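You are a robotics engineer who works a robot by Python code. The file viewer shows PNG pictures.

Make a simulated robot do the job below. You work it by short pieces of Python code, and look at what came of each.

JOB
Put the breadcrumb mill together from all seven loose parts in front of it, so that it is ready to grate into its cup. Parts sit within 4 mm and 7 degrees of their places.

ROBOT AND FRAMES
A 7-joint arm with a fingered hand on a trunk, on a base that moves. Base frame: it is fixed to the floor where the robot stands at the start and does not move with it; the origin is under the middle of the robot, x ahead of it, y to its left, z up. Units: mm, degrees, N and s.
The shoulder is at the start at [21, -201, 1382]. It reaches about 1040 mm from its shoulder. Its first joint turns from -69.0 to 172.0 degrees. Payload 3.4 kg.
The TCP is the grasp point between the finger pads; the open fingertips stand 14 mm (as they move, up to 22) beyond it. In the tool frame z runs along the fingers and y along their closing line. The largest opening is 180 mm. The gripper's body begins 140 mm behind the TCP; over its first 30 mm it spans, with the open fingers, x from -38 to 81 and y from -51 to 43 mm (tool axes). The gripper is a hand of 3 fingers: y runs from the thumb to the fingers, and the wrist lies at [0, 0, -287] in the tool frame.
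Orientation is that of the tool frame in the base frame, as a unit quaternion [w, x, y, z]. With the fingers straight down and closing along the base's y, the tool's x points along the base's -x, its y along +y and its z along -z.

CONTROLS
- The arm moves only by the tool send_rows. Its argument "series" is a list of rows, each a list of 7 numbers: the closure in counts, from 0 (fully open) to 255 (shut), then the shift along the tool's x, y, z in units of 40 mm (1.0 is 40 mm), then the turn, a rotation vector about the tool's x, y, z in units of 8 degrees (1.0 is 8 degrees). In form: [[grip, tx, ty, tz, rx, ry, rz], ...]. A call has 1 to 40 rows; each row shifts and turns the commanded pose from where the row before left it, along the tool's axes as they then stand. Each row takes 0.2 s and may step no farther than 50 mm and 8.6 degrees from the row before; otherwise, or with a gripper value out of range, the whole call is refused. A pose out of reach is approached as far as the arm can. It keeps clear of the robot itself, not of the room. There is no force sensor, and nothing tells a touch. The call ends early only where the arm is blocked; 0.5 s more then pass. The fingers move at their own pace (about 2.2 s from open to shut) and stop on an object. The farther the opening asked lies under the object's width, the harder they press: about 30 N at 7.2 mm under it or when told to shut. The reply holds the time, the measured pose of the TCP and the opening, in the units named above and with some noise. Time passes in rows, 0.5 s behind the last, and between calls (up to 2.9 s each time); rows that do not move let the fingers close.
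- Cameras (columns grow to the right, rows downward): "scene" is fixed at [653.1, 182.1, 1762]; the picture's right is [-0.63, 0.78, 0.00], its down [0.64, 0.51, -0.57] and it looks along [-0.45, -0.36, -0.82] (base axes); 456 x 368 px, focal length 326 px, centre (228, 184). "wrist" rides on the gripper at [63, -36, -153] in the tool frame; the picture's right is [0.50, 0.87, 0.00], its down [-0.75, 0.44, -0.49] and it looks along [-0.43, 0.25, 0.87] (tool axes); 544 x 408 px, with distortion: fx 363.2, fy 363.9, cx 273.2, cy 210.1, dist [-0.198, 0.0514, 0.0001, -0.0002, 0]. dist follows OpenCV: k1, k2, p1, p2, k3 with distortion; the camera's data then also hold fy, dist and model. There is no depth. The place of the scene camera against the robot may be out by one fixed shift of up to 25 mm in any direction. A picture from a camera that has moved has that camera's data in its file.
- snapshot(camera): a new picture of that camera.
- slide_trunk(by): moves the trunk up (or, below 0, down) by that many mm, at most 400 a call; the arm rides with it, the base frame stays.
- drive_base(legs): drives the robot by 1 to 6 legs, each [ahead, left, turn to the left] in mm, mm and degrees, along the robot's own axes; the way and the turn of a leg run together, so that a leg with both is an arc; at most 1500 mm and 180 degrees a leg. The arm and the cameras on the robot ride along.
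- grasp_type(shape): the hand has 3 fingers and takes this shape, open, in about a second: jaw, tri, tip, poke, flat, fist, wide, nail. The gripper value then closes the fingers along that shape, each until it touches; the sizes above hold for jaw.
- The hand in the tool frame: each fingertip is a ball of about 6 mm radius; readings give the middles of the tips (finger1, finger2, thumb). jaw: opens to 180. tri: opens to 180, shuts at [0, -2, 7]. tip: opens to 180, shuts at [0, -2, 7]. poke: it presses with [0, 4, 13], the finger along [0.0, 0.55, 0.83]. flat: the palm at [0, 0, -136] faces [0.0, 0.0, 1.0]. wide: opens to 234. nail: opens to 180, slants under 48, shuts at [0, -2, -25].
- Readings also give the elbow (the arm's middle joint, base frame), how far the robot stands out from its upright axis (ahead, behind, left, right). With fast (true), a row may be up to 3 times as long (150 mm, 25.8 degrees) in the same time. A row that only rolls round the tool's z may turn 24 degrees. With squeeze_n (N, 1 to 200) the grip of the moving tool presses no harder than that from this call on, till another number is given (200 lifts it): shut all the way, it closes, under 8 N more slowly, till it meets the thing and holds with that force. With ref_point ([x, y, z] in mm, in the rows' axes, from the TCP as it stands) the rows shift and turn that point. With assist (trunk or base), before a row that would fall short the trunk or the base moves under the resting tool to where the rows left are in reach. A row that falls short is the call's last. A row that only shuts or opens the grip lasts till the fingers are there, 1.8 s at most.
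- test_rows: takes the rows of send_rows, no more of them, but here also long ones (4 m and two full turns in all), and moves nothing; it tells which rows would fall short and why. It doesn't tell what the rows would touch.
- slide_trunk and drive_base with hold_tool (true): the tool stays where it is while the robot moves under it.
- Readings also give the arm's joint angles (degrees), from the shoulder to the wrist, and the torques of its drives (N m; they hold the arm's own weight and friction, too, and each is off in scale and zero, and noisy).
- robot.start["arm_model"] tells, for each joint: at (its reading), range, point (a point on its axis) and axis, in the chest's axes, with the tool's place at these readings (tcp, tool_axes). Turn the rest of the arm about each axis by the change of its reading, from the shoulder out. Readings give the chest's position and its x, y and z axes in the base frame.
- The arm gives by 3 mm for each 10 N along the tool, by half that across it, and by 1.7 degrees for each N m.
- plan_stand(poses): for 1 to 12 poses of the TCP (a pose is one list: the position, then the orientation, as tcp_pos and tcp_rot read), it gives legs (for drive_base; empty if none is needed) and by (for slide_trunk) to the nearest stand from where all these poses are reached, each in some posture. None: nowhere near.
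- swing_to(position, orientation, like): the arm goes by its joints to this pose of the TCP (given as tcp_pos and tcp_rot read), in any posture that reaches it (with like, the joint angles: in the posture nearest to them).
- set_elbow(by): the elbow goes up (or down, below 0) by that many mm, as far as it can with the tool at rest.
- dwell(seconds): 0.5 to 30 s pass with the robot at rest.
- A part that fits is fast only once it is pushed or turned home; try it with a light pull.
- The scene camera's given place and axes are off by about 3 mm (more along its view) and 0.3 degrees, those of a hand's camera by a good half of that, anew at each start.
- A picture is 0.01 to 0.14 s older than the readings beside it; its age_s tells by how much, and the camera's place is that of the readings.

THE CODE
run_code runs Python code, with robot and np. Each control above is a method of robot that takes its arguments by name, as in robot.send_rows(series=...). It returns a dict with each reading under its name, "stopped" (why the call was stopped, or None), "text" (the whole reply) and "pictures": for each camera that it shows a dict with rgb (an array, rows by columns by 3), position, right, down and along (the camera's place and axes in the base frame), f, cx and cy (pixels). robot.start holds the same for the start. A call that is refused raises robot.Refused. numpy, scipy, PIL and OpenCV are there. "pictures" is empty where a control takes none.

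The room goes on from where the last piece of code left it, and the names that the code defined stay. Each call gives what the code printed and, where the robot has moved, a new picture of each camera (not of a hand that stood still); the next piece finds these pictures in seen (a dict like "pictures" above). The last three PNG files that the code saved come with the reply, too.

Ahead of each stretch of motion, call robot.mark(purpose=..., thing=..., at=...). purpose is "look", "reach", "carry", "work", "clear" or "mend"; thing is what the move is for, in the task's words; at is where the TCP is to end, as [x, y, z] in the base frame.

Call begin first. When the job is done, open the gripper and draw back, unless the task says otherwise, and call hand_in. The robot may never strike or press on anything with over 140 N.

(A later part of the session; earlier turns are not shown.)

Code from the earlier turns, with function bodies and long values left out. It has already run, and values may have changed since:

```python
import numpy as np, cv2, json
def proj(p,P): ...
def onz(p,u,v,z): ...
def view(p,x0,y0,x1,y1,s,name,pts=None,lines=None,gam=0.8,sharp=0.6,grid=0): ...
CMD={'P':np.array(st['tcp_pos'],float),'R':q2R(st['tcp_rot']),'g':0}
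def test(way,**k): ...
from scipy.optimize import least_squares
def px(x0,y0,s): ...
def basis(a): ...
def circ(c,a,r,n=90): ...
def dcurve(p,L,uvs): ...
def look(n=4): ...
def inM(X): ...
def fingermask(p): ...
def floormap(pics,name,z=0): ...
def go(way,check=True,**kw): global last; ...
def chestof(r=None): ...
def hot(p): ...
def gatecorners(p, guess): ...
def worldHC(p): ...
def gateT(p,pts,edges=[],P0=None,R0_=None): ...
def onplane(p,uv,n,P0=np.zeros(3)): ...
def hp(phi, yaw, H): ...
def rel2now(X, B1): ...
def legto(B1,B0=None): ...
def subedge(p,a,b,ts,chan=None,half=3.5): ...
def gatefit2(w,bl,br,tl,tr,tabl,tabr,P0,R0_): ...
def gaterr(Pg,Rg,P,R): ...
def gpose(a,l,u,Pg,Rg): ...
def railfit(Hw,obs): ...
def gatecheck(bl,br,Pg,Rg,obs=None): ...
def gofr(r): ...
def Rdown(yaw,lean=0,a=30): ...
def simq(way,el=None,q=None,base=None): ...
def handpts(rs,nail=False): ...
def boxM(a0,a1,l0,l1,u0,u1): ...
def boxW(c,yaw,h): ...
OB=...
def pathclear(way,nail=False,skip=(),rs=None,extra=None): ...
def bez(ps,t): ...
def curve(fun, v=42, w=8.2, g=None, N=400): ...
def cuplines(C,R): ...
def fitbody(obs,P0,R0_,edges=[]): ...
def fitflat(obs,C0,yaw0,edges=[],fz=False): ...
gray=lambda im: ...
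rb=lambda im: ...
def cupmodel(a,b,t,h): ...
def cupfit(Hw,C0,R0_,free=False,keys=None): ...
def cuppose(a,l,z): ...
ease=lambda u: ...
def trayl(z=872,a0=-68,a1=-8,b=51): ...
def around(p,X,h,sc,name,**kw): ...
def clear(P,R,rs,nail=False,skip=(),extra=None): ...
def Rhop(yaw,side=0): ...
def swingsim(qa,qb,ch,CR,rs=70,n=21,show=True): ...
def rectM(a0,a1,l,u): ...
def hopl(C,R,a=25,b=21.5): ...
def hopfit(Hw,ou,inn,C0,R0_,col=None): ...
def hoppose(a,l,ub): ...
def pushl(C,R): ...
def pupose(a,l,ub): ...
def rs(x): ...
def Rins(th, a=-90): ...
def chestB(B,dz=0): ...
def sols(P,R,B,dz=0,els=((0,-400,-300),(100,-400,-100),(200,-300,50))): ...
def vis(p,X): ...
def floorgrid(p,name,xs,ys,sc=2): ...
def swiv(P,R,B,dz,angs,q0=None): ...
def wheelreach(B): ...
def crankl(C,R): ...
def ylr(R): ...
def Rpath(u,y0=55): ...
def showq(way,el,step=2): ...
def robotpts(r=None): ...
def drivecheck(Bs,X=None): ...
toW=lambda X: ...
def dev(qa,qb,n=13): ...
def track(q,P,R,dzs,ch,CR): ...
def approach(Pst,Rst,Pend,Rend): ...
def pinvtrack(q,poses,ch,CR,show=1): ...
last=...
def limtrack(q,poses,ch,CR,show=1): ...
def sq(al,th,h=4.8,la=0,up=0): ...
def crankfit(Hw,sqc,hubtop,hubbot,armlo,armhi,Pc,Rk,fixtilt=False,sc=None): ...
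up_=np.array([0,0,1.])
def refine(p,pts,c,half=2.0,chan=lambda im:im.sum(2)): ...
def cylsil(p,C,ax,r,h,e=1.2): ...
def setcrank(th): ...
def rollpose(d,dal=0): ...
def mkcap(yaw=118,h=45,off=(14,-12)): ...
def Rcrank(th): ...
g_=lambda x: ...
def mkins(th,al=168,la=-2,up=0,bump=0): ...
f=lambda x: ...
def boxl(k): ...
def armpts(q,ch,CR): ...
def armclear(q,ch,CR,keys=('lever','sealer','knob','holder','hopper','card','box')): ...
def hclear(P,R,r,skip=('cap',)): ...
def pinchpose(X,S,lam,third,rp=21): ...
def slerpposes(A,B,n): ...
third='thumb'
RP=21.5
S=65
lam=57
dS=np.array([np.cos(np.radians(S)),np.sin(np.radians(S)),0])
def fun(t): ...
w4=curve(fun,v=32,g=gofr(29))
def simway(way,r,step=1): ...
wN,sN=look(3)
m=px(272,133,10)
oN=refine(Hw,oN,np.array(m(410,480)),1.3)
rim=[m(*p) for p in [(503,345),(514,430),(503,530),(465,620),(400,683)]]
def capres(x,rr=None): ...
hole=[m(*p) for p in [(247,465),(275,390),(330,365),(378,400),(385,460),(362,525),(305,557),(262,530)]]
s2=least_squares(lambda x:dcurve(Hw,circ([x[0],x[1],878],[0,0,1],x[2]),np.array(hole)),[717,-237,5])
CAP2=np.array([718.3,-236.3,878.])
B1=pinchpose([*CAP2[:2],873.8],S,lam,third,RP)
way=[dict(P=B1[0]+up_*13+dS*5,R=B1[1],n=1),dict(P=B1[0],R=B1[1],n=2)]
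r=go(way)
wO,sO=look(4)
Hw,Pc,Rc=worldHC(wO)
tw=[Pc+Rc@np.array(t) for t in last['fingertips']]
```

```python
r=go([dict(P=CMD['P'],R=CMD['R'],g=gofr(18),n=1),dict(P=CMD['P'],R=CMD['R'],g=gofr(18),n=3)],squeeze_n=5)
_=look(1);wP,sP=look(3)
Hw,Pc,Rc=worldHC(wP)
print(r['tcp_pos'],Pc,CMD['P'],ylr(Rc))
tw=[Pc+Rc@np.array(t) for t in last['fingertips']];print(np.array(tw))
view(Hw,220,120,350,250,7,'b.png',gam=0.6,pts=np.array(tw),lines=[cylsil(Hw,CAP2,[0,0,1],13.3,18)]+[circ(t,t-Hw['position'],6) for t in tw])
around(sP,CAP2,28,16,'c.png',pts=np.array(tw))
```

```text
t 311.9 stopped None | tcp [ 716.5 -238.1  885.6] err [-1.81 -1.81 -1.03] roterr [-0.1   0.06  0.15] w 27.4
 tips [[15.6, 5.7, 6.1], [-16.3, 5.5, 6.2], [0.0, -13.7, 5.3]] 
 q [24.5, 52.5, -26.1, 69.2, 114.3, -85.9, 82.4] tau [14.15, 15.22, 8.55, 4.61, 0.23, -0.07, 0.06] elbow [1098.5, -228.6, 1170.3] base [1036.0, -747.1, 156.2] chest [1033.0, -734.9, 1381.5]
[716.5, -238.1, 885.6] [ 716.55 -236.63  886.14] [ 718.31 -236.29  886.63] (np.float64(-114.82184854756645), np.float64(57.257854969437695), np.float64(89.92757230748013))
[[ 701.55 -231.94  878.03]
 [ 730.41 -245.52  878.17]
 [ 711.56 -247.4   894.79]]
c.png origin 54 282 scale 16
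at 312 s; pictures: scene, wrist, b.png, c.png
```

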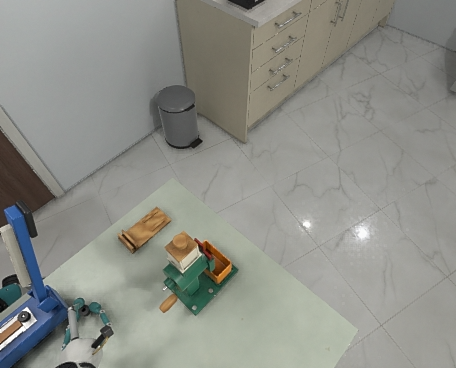

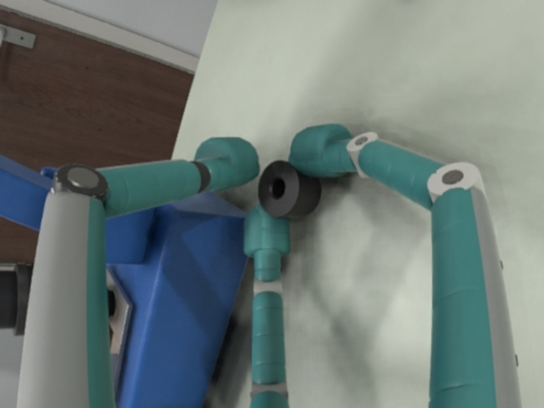

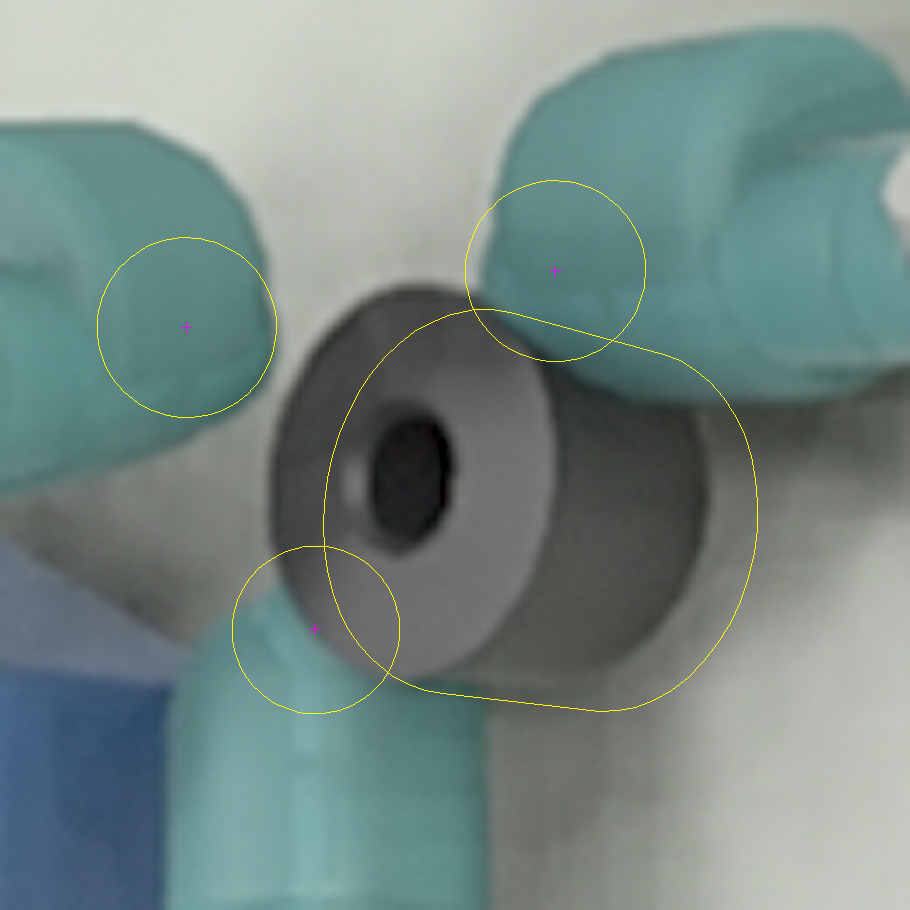

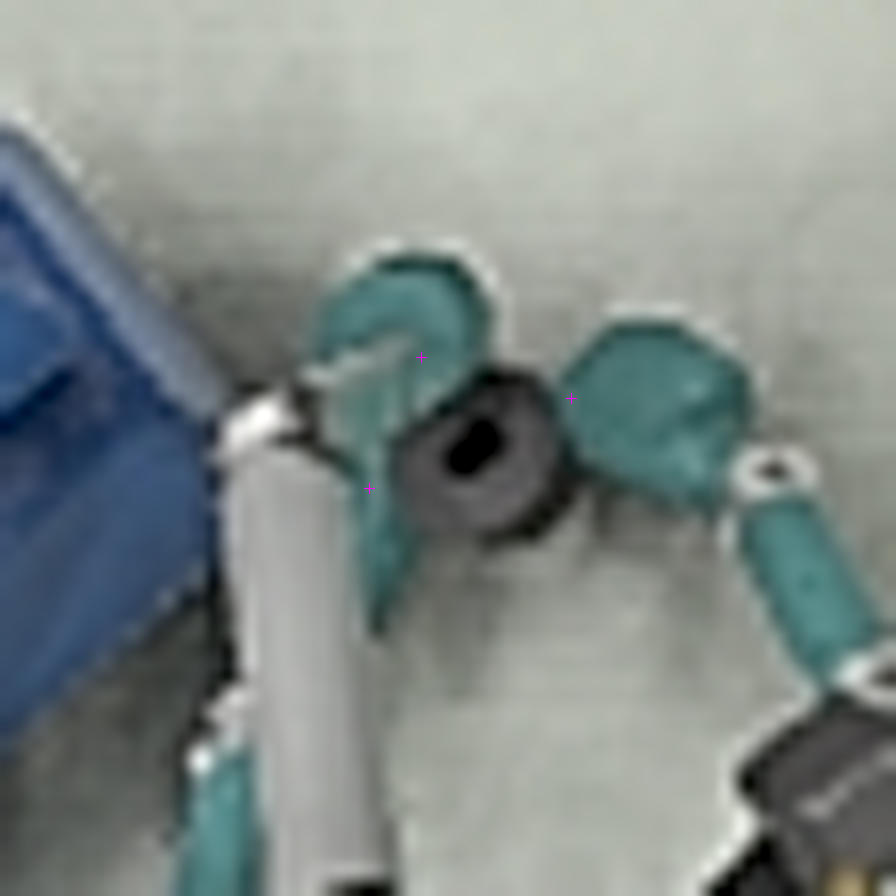

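```python
HwP,PcP,RcP=Hw,Pc,Rc
m=px(220,120,7)
oP=refine(Hw,[m(*p) for p in [(420,283),(350,305),(295,375),(270,470),(280,560),(325,635),(385,675),(600,668),(660,622),(697,550),(708,480)]],np.array(m(480,480)),1.3)
rimP=np.array([m(*p) for p in [(545,390),(556,460),(545,545),(505,625),(450,668)]])
def capfit(H,sil,rim,C0,ax0,face=+1,prior=(0.02,0.02),rr=13.35,hh=18):
    # C0: centre of the hole face, ax0: direction in which the hole opens; rim lies on the hole face (+1) or the closed face (-1)
    _,u,v=basis(ax0)
    def pose(x):
        a=ax0+np.radians(x[3])*u+np.radians(x[4])*v;return C0+x[:3],a/np.linalg.norm(a)
    def rs(x):
        C,a=pose(x);o=[dcurve(H,cylsil(H,C-a*hh,-a,rr,hh,e=0.9),np.array(sil))]
        if len(rim): o.append(dcurve(H,circ(C if face>0 else C-a*hh,a,rr-0.3 if face>0 else rr-0.6),np.array(rim)))
        return np.r_[np.concatenate(o),x[:3]*prior[0],x[3:]*prior[1]]
    s_=least_squares(rs,np.zeros(5),loss='soft_l1',f_scale=.5);print('res',s_.fun.round(1));return pose(s_.x)
Cc,ac=capfit(Hw,oP,rimP,CAP2+[-1,-2,3],up_,prior=(0.1,0.02));print(Cc,ac)
capCT,capAT=Rc.T@(Cc-Pc),Rc.T@ac;print('in tool',capCT,capAT)
tp=np.array(last['fingertips']);ppT=(tp[0]+tp[1])/2;print('pinch in tool',ppT,'pinch from hole face',(capCT-ppT)@capAT,'off axis',np.linalg.norm(np.cross(capCT-ppT,capAT)))
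def ppose(X,S,lam,pp=None):
    R=Rdown(S+180,lam,90);return np.array(X,float)-R@(ppT if pp is None else pp),R
X0=CMD['P']+CMD['R']@ppT;print(X0)
site=np.array([706,-118,882.]);S2=10
def fun(t):
    s=np.clip(t/0.72,0,1);s=s*s*(3-2*s)*0.6+s*0.4
    X=X0+(site-X0)*s;X[2]=X0[2]+(site[2]-X0[2])*t+8*np.sin(np.pi*min(1,t*1.0))**0.6
    return ppose(X,S+(S2-S)*np.clip(t/0.8,0,1),lam+(-17-lam)*(0.45*t+0.55*t*t))
w5=curve(fun,v=18,w=6.5);print(len(w5),test(w5))
simway(w5,16,2)
```

```text
res [ 0.4  0.2 -0.3 -0.2  0.   0.1  0.   0.1 -0.1 -0.2 -0.2 -0.3  0.1  0.2 -0.2 -0.4  0.1  0.1  0.1  0.1  0.1]
[ 717.83 -236.99  881.68] [0.06 0.12 0.99]
in tool [-1.3   3.86  2.23] [-0.01 -0.76 -0.65]
pinch in tool [-0.35  5.6   6.15] pinch from hole face 3.858445137694522 off axis 2.0874590232360957
[ 717.73 -238.34  878.58]
16 every row is in reach
fingertips at the last pose, as now bent (base frame): [[703.0, -102.0, 882.0], [709.0, -135.0, 882.0], [687.0, -121.0, 877.0]]
0 [ 718. -229.  890.] [ 20.  56. -25.  75. 115. -79.  87.] [1123. -222. 1181.] [('cap', -5), ('table', 11), ('sealer', 19)] [('holder', 116), ('card', 145)]
2 [ 715. -205.  894.] [ 15.  63. -24.  86. 111. -66. 100.] [1158. -213. 1206.] [('cap', 3), ('table', 15), ('sealer', 41)] [('holder', 143), ('lever', 161)]
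4 [ 711. -177.  896.] [ 14.  67. -27.  93. 102. -58. 116.] [1171. -205. 1229.] [('table', 18), ('cap', 28), ('holder', 58)] [('lever', 143), ('holder', 171)]
6 [ 708. -151.  896.] [ 17.  68. -31.  97.  89. -57. 135.] [1167. -200. 1238.] [('table', 19), ('cap', 53), ('holder', 57)] [('lever', 119), ('holder', 198)]
8 [ 704. -131.  896.] [ 23.  66. -36.  98.  76. -64. 151.] [1147. -199. 1230.] [('table', 20), ('holder', 63), ('cap', 69)] [('lever', 94), ('sealer', 218)]
10 [ 702. -119.  895.] [ 30.  61. -40.  95.  68. -75. 163.] [1111. -202. 1216.] [('table', 20), ('khandle', 72), ('holder', 74)] [('lever', 73), ('knob', 200)]
12 [ 701. -119.  893.] [ 38.  55. -45.  90.  63. -87. 170.] [1063. -209. 1204.] [('table', 19), ('khandle', 58), ('shaft', 71)] [('lever', 53), ('knob', 151)]
14 [ 699. -119.  890.] [ 46.  46. -51.  80.  59. -99. 170.] [1000. -224. 1198.] [('table', 13), ('shaft', 34), ('khub', 46)] [('lever', 39), ('knob', 90)]
15 [ 699. -119.  886.] [  49.   42.  -55.   73.   57. -103.  169.] [ 968. -235. 1198.] [('table', 8), ('shaft', 15), ('khub', 29)] [('lever', 33), ('knob', 61)]
at 312 s; pictures: scene, wrist
```

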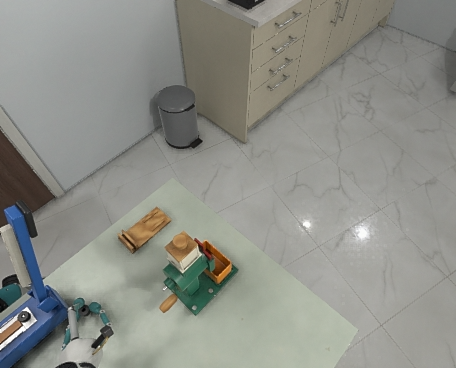

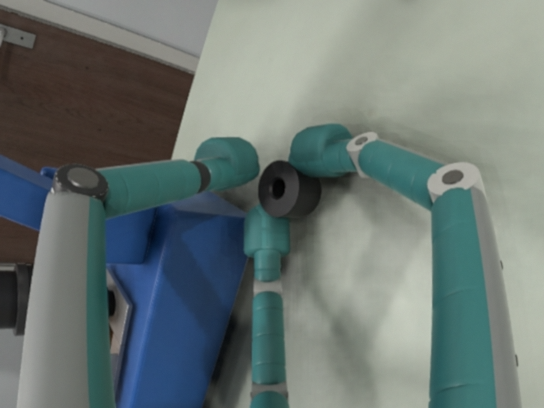

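```python
site=np.array([712,-114,882.]);S2=11
w5=curve(fun,v=18,w=6.5);simway(w5,16,20)
robot.mark(purpose='mend',thing='black cap',at=[round(float(x)) for x in w5[-1]['P']])
r=go(w5)
_=look(1);wQ,sQ=look(3)
Hw,Pc,Rc=worldHC(wQ)
print(r['tcp_pos'],Pc,CMD['P'],ylr(Rc))
tw=[Pc+Rc@np.array(t) for t in last['fingertips']];print(np.array(tw))
Cc=Pc+Rc@capCT;ac=Rc@capAT
view(Hw,220,120,350,250,7,'b.png',gam=0.6,pts=np.array(tw),lines=[cylsil(Hw,Cc-ac*18,-ac,13.3,18)])
view(sQ,0,150,270,368,4,'c.png')
```

```text
0 [ 718. -229.  890.] [ 20.  56. -25.  75. 115. -79.  87.] [1123. -222. 1181.] [('cap', -5), ('table', 11), ('sealer', 20)] [('holder', 116), ('card', 144)]
15 [ 705. -115.  886.] [  49.   43.  -55.   74.   57. -102.  168.] [ 974. -233. 1198.] [('table', 8), ('shaft', 20), ('khub', 34)] [('lever', 35), ('knob', 66)]
t 315.9 stopped None | tcp [ 704.8 -114.4  885.9] err [-0.11  0.62 -0.34] roterr [-0.41  0.04 -0.06] w 27.4
 tips [[15.6, 5.7, 6.1], [-16.3, 5.5, 6.2], [0.0, -13.7, 5.3]] 
 q [48.8, 43.0, -54.6, 74.6, 57.6, -103.0, 168.3] tau [20.67, 7.48, 8.7, 3.75, -1.01, -0.21, 0.14] elbow [974.9, -234.9, 1198.3] base [1036.0, -747.0, 156.2] chest [1032.3, -736.2, 1382.3]
[704.8, -114.4, 885.9] [ 704.02 -115.56  886.29] [ 704.91 -115.02  886.24] (np.float64(10.00897358354654), np.float64(16.998840033287923), np.float64(-89.1114689356688))
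[[ 708.19  -98.9   882.06]
 [ 714.04 -130.26  882.05]
 [ 692.68 -117.78  877.22]]
at 316 s; pictures: scene, wrist, b.png, c.png
```

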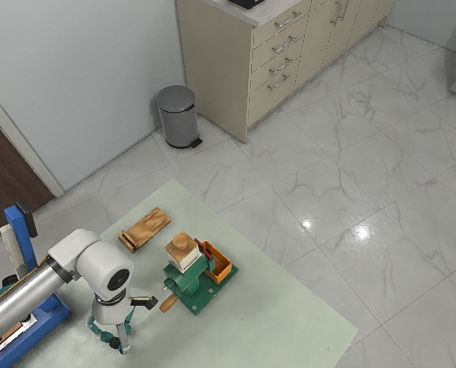

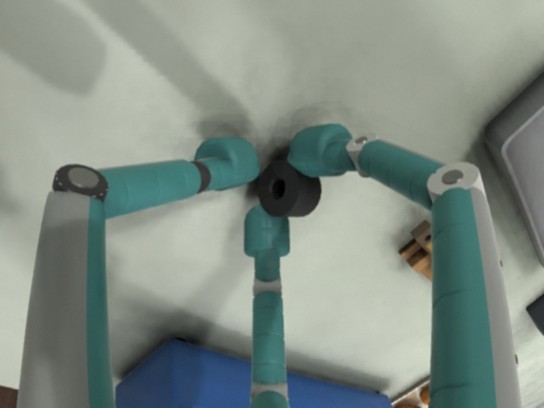

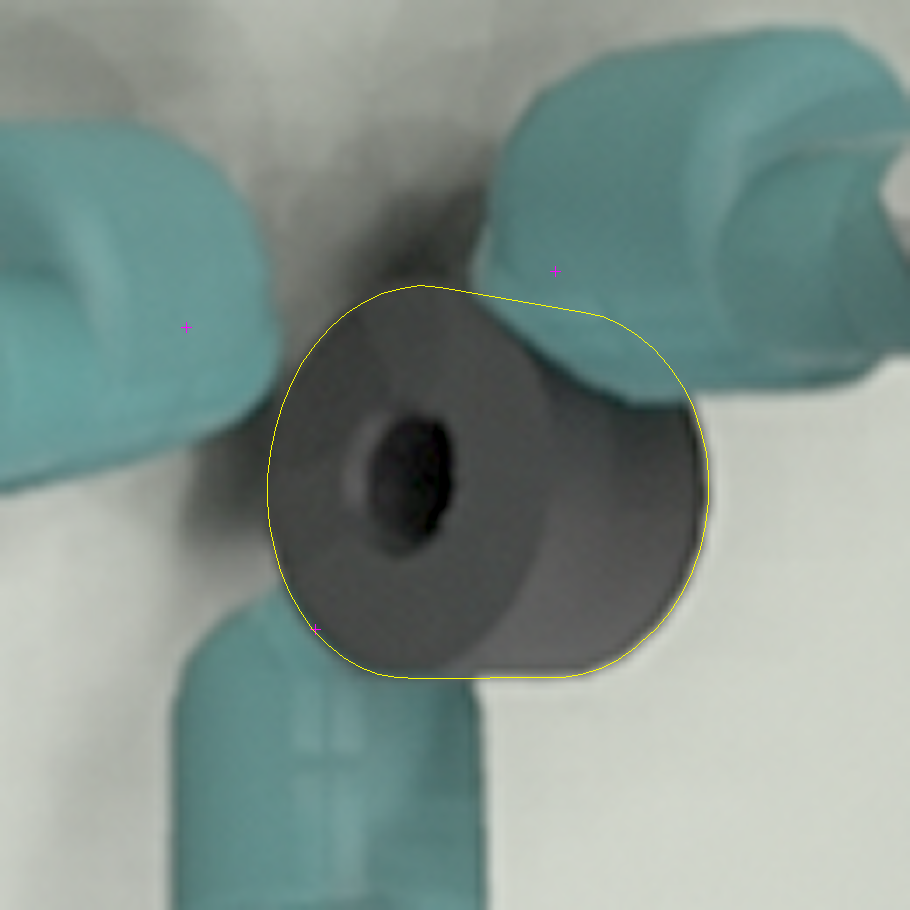

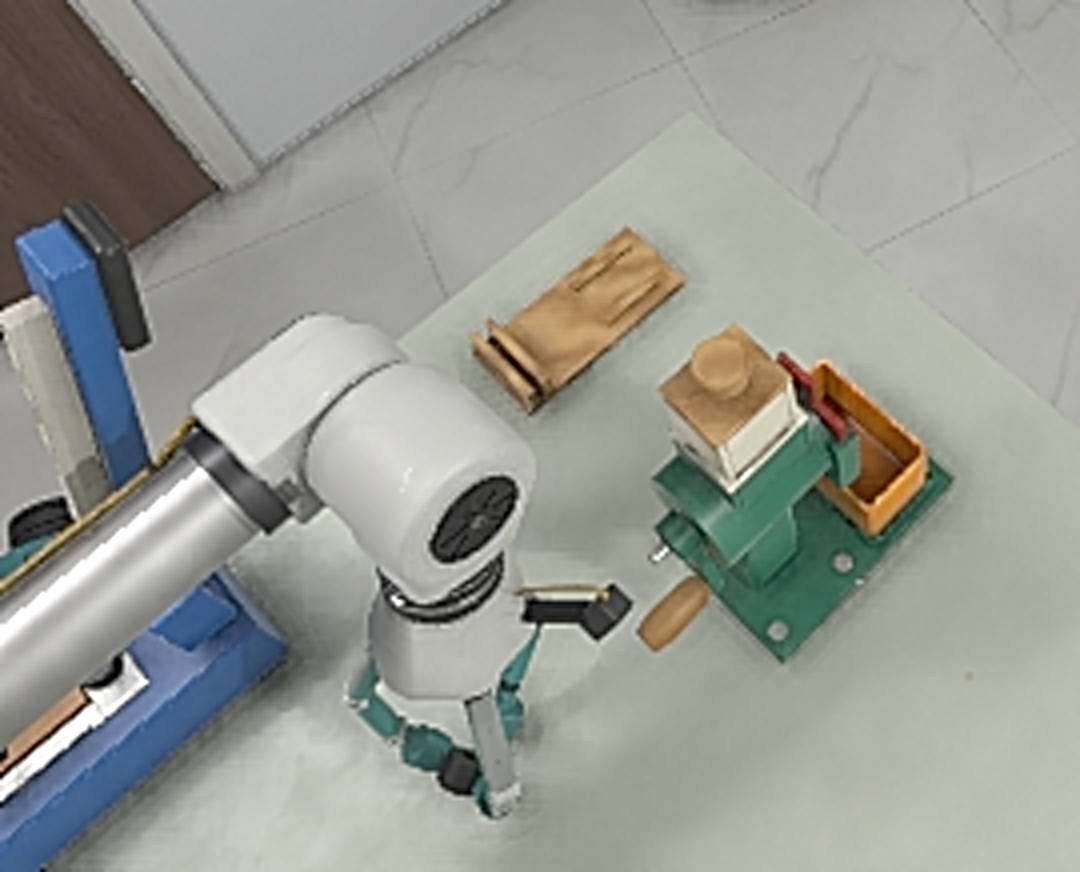

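```python
B=ppose([712,-114,876.3],S2,-20)
Cc=B[0]+B[1]@capCT;ac=B[1]@capAT;print('axis',ac,'lowest',circ(Cc-ac*18,ac,13.35)[:,2].min(),hclear(*B,24))
r=go([dict(P=B[0],R=B[1],n=2),dict(P=B[0],R=B[1],n=1),dict(P=B[0],R=B[1],g=gofr(24),n=1),dict(P=B[0],R=B[1],n=2)])
_=look(1);wR,sR=look(3)
Hw,Pc,Rc=worldHC(wR)
print(r['tcp_pos'],Pc,CMD['P'],ylr(Rc))
tw=[Pc+Rc@np.array(t) for t in last['fingertips']];print(np.array(tw))
view(Hw,220,120,350,250,7,'b.png',gam=0.5,pts=np.array(tw))
around(sR,[712,-114,875],28,16,'c.png',pts=np.array(tw))
```

```text
axis [-0.92 -0.18  0.35] lowest 860.646412024739 [('table', -2), ('shaft', 11), ('khub', 26)]
t 318.1 stopped None | tcp [ 703.9 -116.9  882.2] err [-0.8  -1.84  2.04] roterr [-0.22  0.26 -0.07] w 36.7
 tips [[21.5, 13.2, 6.8], [-20.9, 12.6, 6.5], [-0.2, -23.9, 6.2]] 
 q [50.2, 40.6, -56.3, 70.7, 56.5, -104.3, 167.6] tau [19.61, 6.5, 8.1, 3.81, -0.55, 0.46, 0.1] elbow [958.0, -240.4, 1197.7] base [1036.1, -747.1, 156.2] chest [1031.9, -736.0, 1381.7]
[703.9, -116.9, 882.2] [ 702.97 -115.06  882.33] [ 704.7  -115.06  880.16] (np.float64(10.64632033040015), np.float64(19.6718540000037), np.float64(-89.77830741799669))
[[ 713.38  -91.17  880.34]
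 [ 720.71 -132.94  880.48]
 [ 682.96 -119.12  868.45]]
c.png origin 88 313 scale 16
at 318 s; pictures: scene, wrist, b.png, c.png
```

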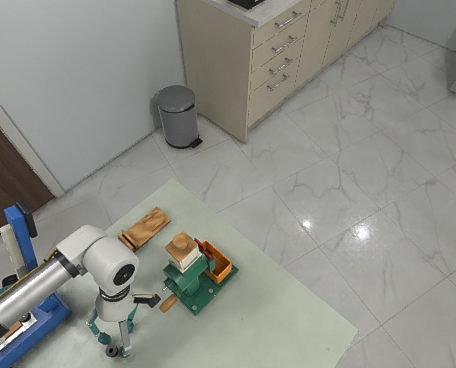

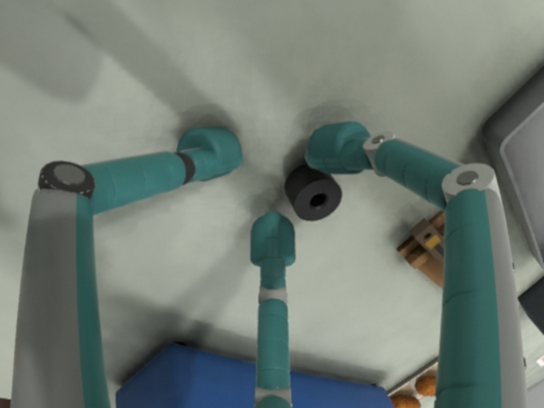

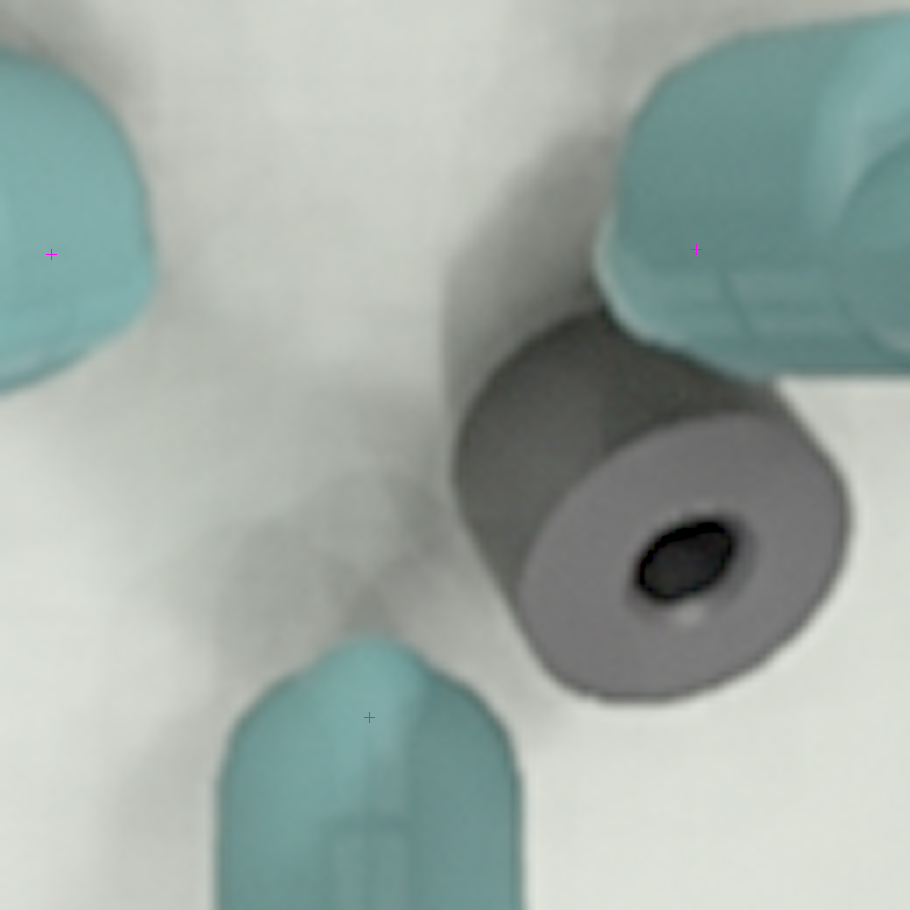

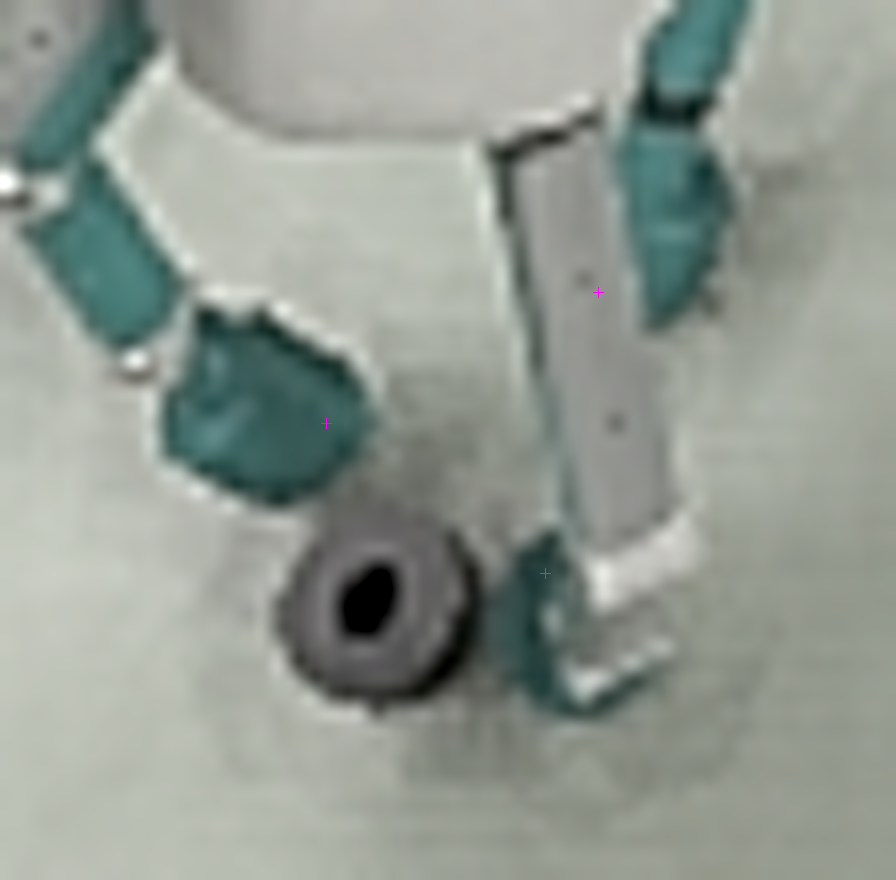

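```python
HwR,PcR,RcR=Hw,Pc,Rc
m=px(220,120,7)
oR=refine(Hw,[m(*p) for p in [(560,322),(490,375),(455,450),(468,530),(510,610),(560,680),(640,705),(720,688),(795,635),(843,560),(845,490),(805,425)]],np.array(m(650,510)),1.3)
rimR=np.array([m(*p) for p in [(517,600),(545,510),(610,445),(690,415),(760,415)]])
X0=onz(Hw,*m(685,560),878);print(X0)
Cc,ac=capfit(Hw,oR,rimR,X0,up_,prior=(0.02,0.02));print(Cc,ac)
Cc,ac=capfit(Hw,oR,rimR,X0,up_,prior=(0.02,5));print(Cc,ac)
Cc,ac=capfit(HwR,oR,rimR,X0,up_,prior=(0.02,0.02),hh=17);print(Cc,ac)
ms_=px(88,313,16)
oS=refine(sR,[ms_(*p) for p in [(278,620),(300,675),(370,705),(440,685),(478,620),(470,555),(420,510)]],np.array(ms_(375,605)),1.0)
s_=least_squares(lambda x:dcurve(sR,cylsil(sR,np.array([x[0],x[1],878]),[0,0,1],13.1,18),oS),[728,-108]);print('scene',s_.x)
for S_ in(-20,-10,0,10,30,45,60):
    print(S_,[hclear(*pinchpose([*X0[:2],871.5],S_,l_,'thumb',19),28) for l_ in(60,65)])
```

```text
[ 734.69 -110.6   878.  ]
res [-0.5 -0.2  0.2 -0.   0.   0.4 -0.2 -0.3 -0.2  0.3  0.3 -0.  -0.2  0.  -0.1  0.1 -0.1 -0.  -0.   0.  -0.1  0. ]
[ 734.33 -110.6   878.81] [-0.09  0.02  1.  ]
res [-1.2 -0.9 -0.6 -0.5 -0.1  0.3  0.1  0.4  0.4  0.3 -0.2 -0.5 -1.1 -1.9 -2.2 -1.6 -0.9 -0.   0.   0.  -0.2  0. ]
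[ 733.61 -110.21  880.18] [-0.  0.  1.]
res [-0.2  0.1  0.3 -0.2 -0.2  0.2 -0.  -0.1 -0.   0.2  0.1 -0.3  0.1  0.1 -0.2  0.1 -0.1 -0.   0.   0.  -0.1  0. ]
[ 733.06 -110.19  880.11] [-0.07  0.01  1.  ]
scene [ 732.82 -110.81]
-20 [[('holder', -19), ('table', -1), ('sealer', 55)], [('holder', -19), ('table', -2), ('sealer', 55)]]
-10 [[('holder', -10), ('table', -1), ('sealer', 67)], [('holder', -11), ('table', -2), ('sealer', 67)]]
0 [[('table', -1), ('holder', 2), ('sealer', 82)], [('table', -2), ('holder', -1), ('sealer', 82)]]
10 [[('table', -1), ('holder', 14), ('sealer', 98)], [('table', -2), ('holder', 7), ('sealer', 98)]]
30 [[('holder', -10), ('table', -1), ('card', 91)], [('holder', -15), ('table', -2), ('card', 86)]]
45 [[('holder', -21), ('table', -1), ('card', 65)], [('holder', -27), ('table', -2), ('card', 48)]]
60 [[('holder', -17), ('table', -1), ('card', 38)], [('holder', -18), ('table', -2), ('card', 19)]]
at 318 s; pictures: none, as the robot has not moved
```

```python
CAP2=np.array([733.2,-110.5,878.]);OB['cap']=(CAP2-[0,0,9],np.eye(3),np.array([13,13,9.]))
view(HwQ:=worldHC(wQ)[0],330,130,544,408,4,'a.png',gam=0.6,lines=boxl('holder'))
view(HwR,330,130,544,408,4,'b.png',gam=0.6,lines=boxl('holder'))
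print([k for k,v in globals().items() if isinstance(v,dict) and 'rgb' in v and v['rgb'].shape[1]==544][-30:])
```

```text
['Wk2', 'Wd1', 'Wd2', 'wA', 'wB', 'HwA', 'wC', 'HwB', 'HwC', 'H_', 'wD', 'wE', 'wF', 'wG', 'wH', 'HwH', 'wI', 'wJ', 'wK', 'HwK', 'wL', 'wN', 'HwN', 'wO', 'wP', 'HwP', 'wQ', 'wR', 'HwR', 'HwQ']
at 318 s; pictures: a.png, b.png
```

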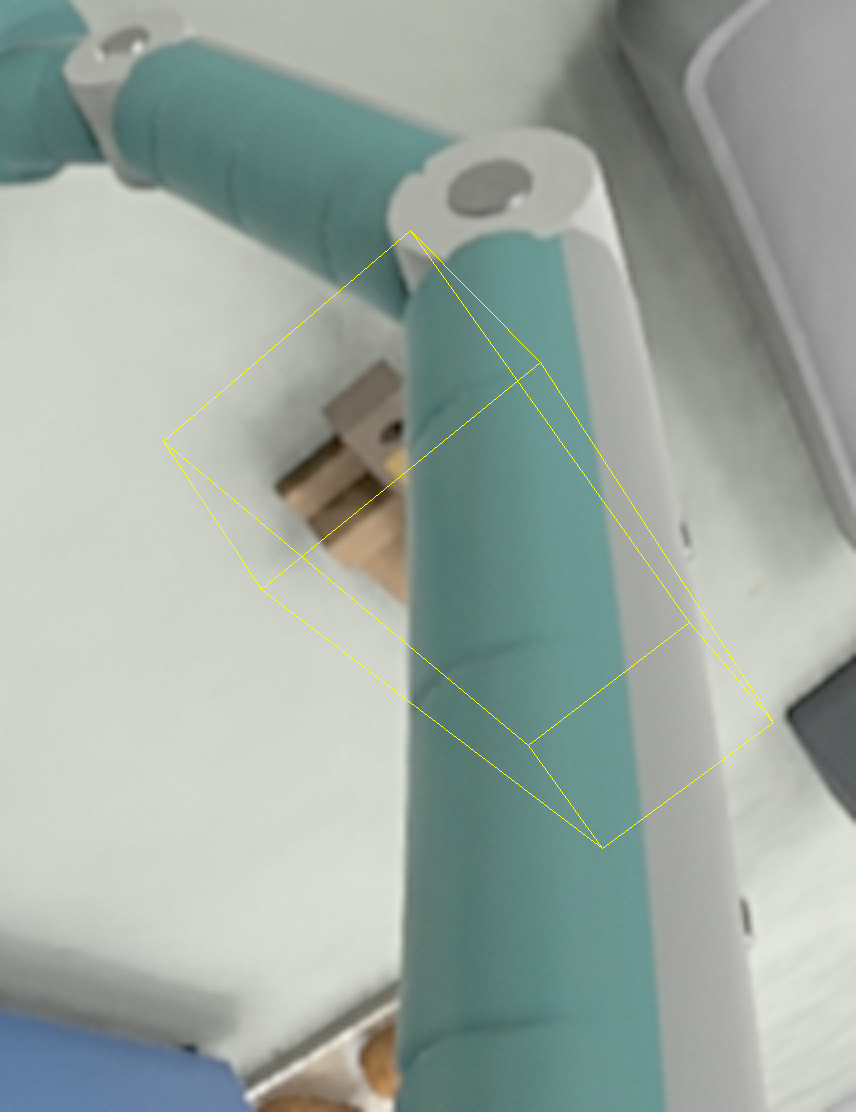

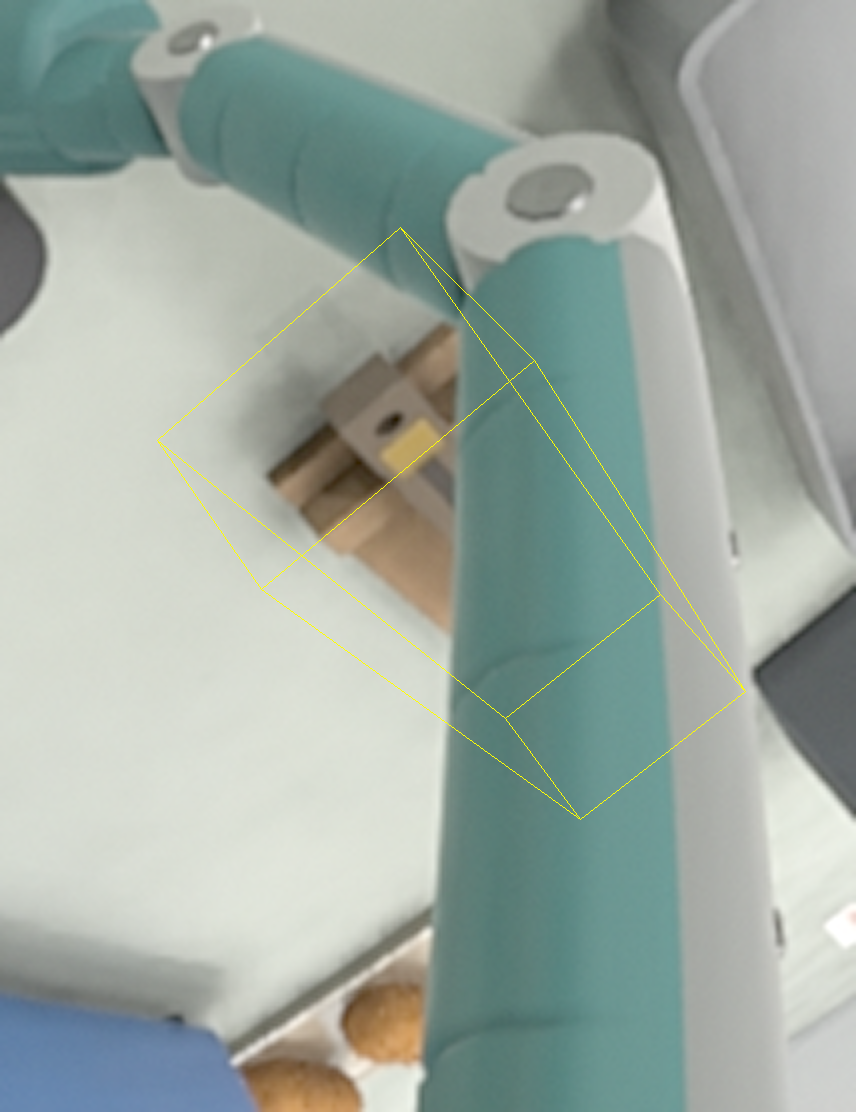

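```python
OB['holder']=(np.array([936.,-101,876]),OB['holder'][1],np.array([98.,28,16]))
S=10;lam=58
ppN=np.array([0,RP/2,7.]);Xa=CMD['P']+CMD['R']@ppN;print(Xa)
Xb=np.r_[CAP2[:2]+np.array([0.8,0.6]),873.8]
def fun(t):
    s=np.clip(t/0.6,0,1);s=s*s*(3-2*s)
    X=Xa+(Xb-Xa)*s;X[2]=Xa[2]+(Xb[2]-Xa[2])*t+7*np.sin(np.pi*t)**0.7
    return pinchpose(X,11+(S-11)*t,-20+(lam+20)*t,'thumb',RP)
w6=curve(fun,v=18,w=7.5,g=lambda t:gofr(26 if t<0.15 else 29));print(len(w6),test(w6))
simway(w6,29,1)
```

```text
[ 716.97 -112.68  877.26]
11 every row is in reach
fingertips at the last pose, as now bent (base frame): [[731.0, -88.0, 871.0], [738.0, -131.0, 872.0], [716.0, -113.0, 903.0]]
0 [ 706. -115.  884.] [ 46.  46. -52.  78.  58. -99. 168.] [ 996. -226. 1198.] [('table', 4), ('cap', 4), ('shaft', 32)] [('lever', 41), ('knob', 86)]
1 [ 710. -114.  887.] [ 41.  51. -48.  85.  61. -93. 169.] [1035. -216. 1201.] [('cap', 4), ('table', 10), ('khandle', 51)] [('lever', 49), ('knob', 124)]
2 [ 714. -113.  889.] [ 36.  56. -44.  91.  63. -86. 169.] [1074. -208. 1207.] [('cap', 5), ('table', 15), ('khandle', 60)] [('lever', 59), ('knob', 162)]
3 [ 719. -113.  891.] [ 30.  61. -40.  96.  66. -77. 169.] [1112. -203. 1218.] [('cap', 5), ('table', 15), ('khandle', 71)] [('lever', 71), ('knob', 201)]
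4 [ 723. -112.  892.] [ 23.  66. -37.  99.  70. -67. 167.] [1146. -200. 1232.] [('cap', 4), ('table', 15), ('holder', 71)] [('lever', 86), ('sealer', 211)]
5 [ 726. -111.  893.] [ 16.  70. -33. 101.  73. -56. 165.] [1175. -199. 1249.] [('cap', 4), ('table', 14), ('holder', 62)] [('lever', 106), ('sealer', 208)]
6 [ 728. -111.  893.] [  9.  74. -31. 102.  79. -45. 162.] [1196. -199. 1265.] [('cap', 4), ('table', 13), ('holder', 55)] [('lever', 126), ('sealer', 201)]
7 [ 730. -111.  893.] [  3.  76. -28. 102.  86. -34. 155.] [1211. -199. 1279.] [('cap', 3), ('table', 11), ('holder', 48)] [('lever', 144), ('holder', 183)]
8 [ 731. -110.  891.] [ -3.  77. -25. 100.  99. -26. 142.] [1220. -201. 1283.] [('cap', 3), ('table', 9), ('holder', 41)] [('holder', 157), ('lever', 163)]
9 [ 733. -110.  890.] [-11.  74. -15.  97. 115. -25. 123.] [1231. -211. 1265.] [('cap', 3), ('table', 6), ('holder', 32)] [('holder', 128), ('card', 181)]
10 [ 734. -110.  887.] [-16.  66.  -4.  92. 124. -30. 108.] [1245. -236. 1222.] [('table', 2), ('cap', 3), ('holder', 21)] [('holder', 97), ('box', 146)]
at 318 s; pictures: scene, wrist
```

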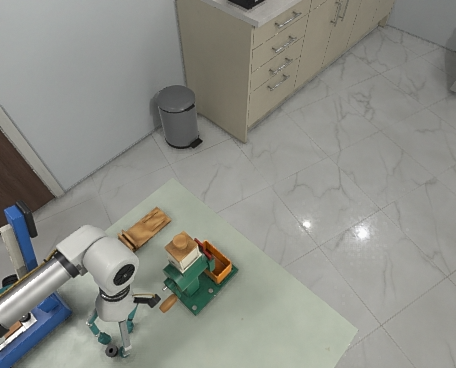

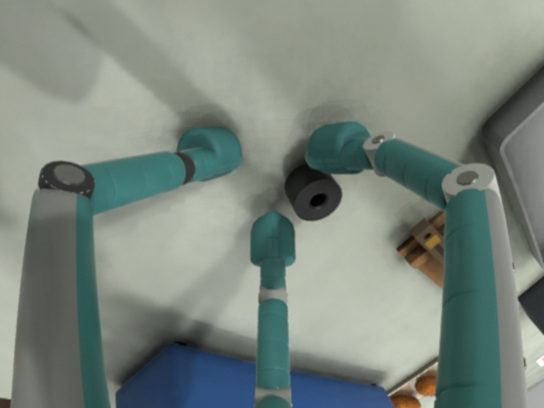

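```python
S=14
def fun(t):
    s=np.clip(t/0.6,0,1);s=s*s*(3-2*s)
    X=Xa+(Xb-Xa)*s;X[2]=Xa[2]+(Xb[2]-Xa[2])*t+10*np.sin(np.pi*t)**0.7
    u=min(1,t/0.93)
    return pinchpose(X,11+(S-11)*u,-20+(lam+20)*u,'thumb',RP)
w6=curve(fun,v=5,w=7.5,g=lambda t:gofr(26 if t<0.12 else (32 if t<0.8 else 29)));print(len(w6));simway(w6,29,30)
robot.mark(purpose='mend',thing='black cap',at=[round(float(x)) for x in w6[-1]['P']])
r=go(w6)
_=look(1);wS,sS=look(3)
Hw,Pc,Rc=worldHC(wS)
print(r['tcp_pos'],Pc,CMD['P'],ylr(Rc))
tw=[Pc+Rc@np.array(t) for t in last['fingertips']];print(np.array(tw))
view(Hw,220,120,350,250,7,'b.png',gam=0.5,pts=np.array(tw),lines=[cylsil(Hw,CAP2,[0,0,1],13.3,18)])
around(sS,CAP2,28,16,'c.png',pts=np.array(tw))
```

```text
12
0 [ 706. -115.  885.] [  47.   45.  -53.   77.   58. -100.  168.] [ 990. -228. 1198.] [('table', 4), ('cap', 5), ('shaft', 28)] [('lever', 39), ('knob', 81)]
11 [ 734. -110.  887.] [-12.  65.  -6.  88. 126. -36. 103.] [1235. -233. 1217.] [('table', 2), ('cap', 2), ('holder', 15)] [('holder', 99), ('card', 144)]
t 321.3 stopped None | tcp [ 735.4 -110.6  886.3] err [ 1.17 -0.76 -0.33] roterr [-0.38 -0.14 -0.32] w 45.4
 tips [[24.8, 13.6, 6.8], [-26.0, 14.2, 7.6], [0.2, -30.4, 7.0]] 
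 q [-11.3, 67.3, -8.4, 88.9, 127.8, -33.8, 103.0] tau [7.49, 19.0, 10.38, 2.75, -0.02, 0.21, 0.02] elbow [1238.2, -231.6, 1226.5] base [1036.1, -747.1, 156.2] chest [1034.6, -734.6, 1384.2]
[735.4, -110.6, 886.3] [ 734.38 -109.94  886.02] [ 734.23 -109.84  886.63] (np.float64(-166.03699572496893), np.float64(57.97262058898864), np.float64(89.58961794883831))
[[ 729.91  -85.59  870.74]
 [ 741.64 -135.03  870.11]
 [ 712.87 -114.85  908.08]]
c.png origin 82 322 scale 16
at 321 s; pictures: scene, wrist, b.png, c.png
```

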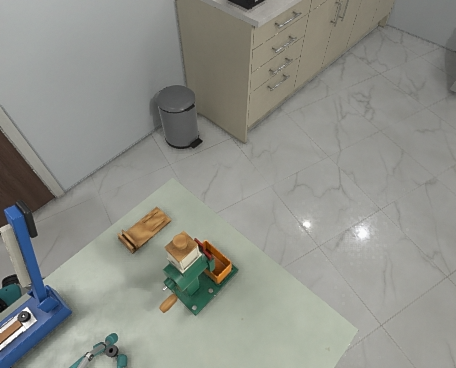

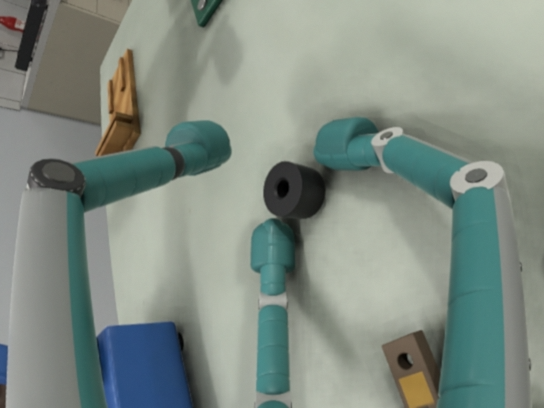

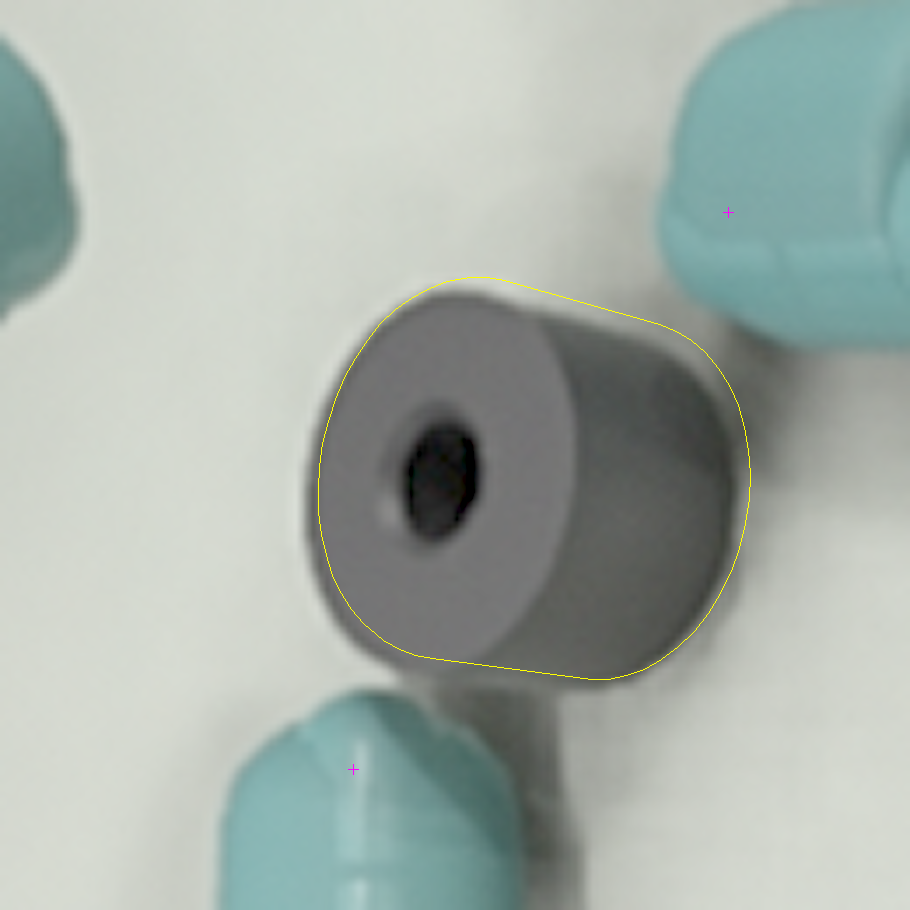

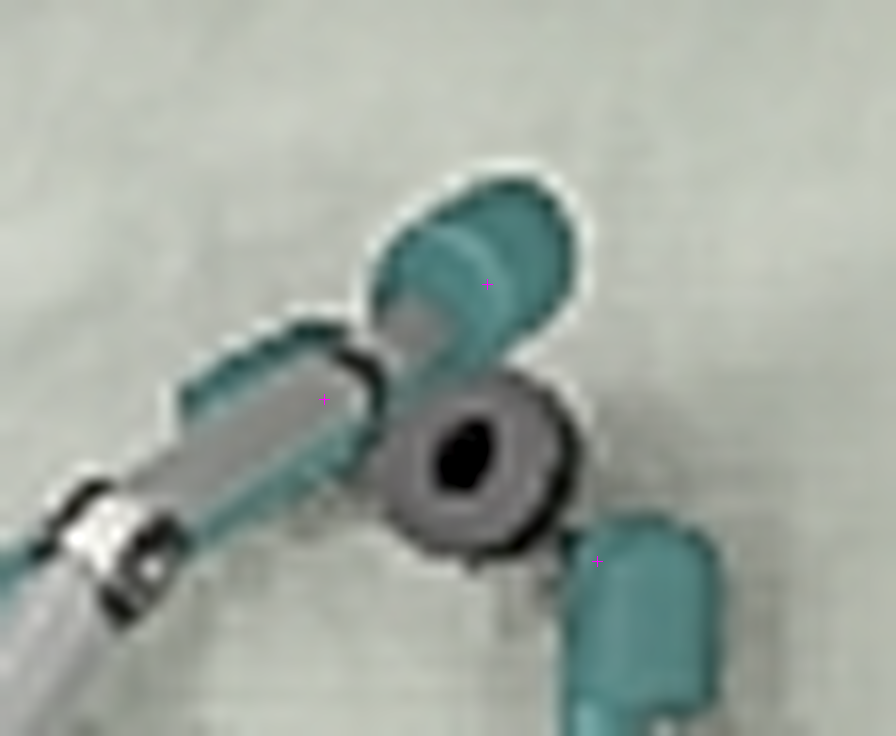

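```python
r=go([dict(P=CMD['P'],R=CMD['R'],g=gofr(18),n=1),dict(P=CMD['P'],R=CMD['R'],g=gofr(18),n=2)],squeeze_n=3)
_=look(1);wT,sT=look(3)
Hw,Pc,Rc=worldHC(wT)
print(r['tcp_pos'],Pc,CMD['P'],ylr(Rc))
tw=[Pc+Rc@np.array(t) for t in last['fingertips']];print(np.array(tw))
Cc=Pc+Rc@capCT;ac=Rc@capAT
view(Hw,220,120,350,250,7,'b.png',gam=0.5,pts=np.array(tw),lines=[cylsil(Hw,Cc-ac*18,-ac,13.3,18)])
```

```text
t 323.2 stopped None | tcp [ 735.1 -110.5  886.5] err [ 0.87 -0.66 -0.13] roterr [-0.25  0.03 -0.2 ] w 27.7
 tips [[17.9, 9.2, 6.5], [-15.4, 7.0, 8.1], [0.1, -16.9, 6.3]] 
 q [-11.3, 67.2, -8.4, 88.8, 127.8, -34.0, 103.0] tau [7.66, 19.62, 10.09, 3.03, -0.06, 0.19, 0.07] elbow [1238.2, -231.6, 1226.5] base [1036.0, -747.1, 156.2] chest [1034.5, -734.6, 1384.2]
[735.1, -110.5, 886.5] [ 733.97 -110.    886.26] [ 734.23 -109.84  886.63] (np.float64(-165.96898440355199), np.float64(58.02304407071998), np.float64(89.54505766906314))
[[ 729.1   -92.85  874.9 ]
 [ 734.58 -125.78  876.14]
 [ 720.05 -113.24  897.26]]
at 323 s; pictures: scene, wrist, b.png
```

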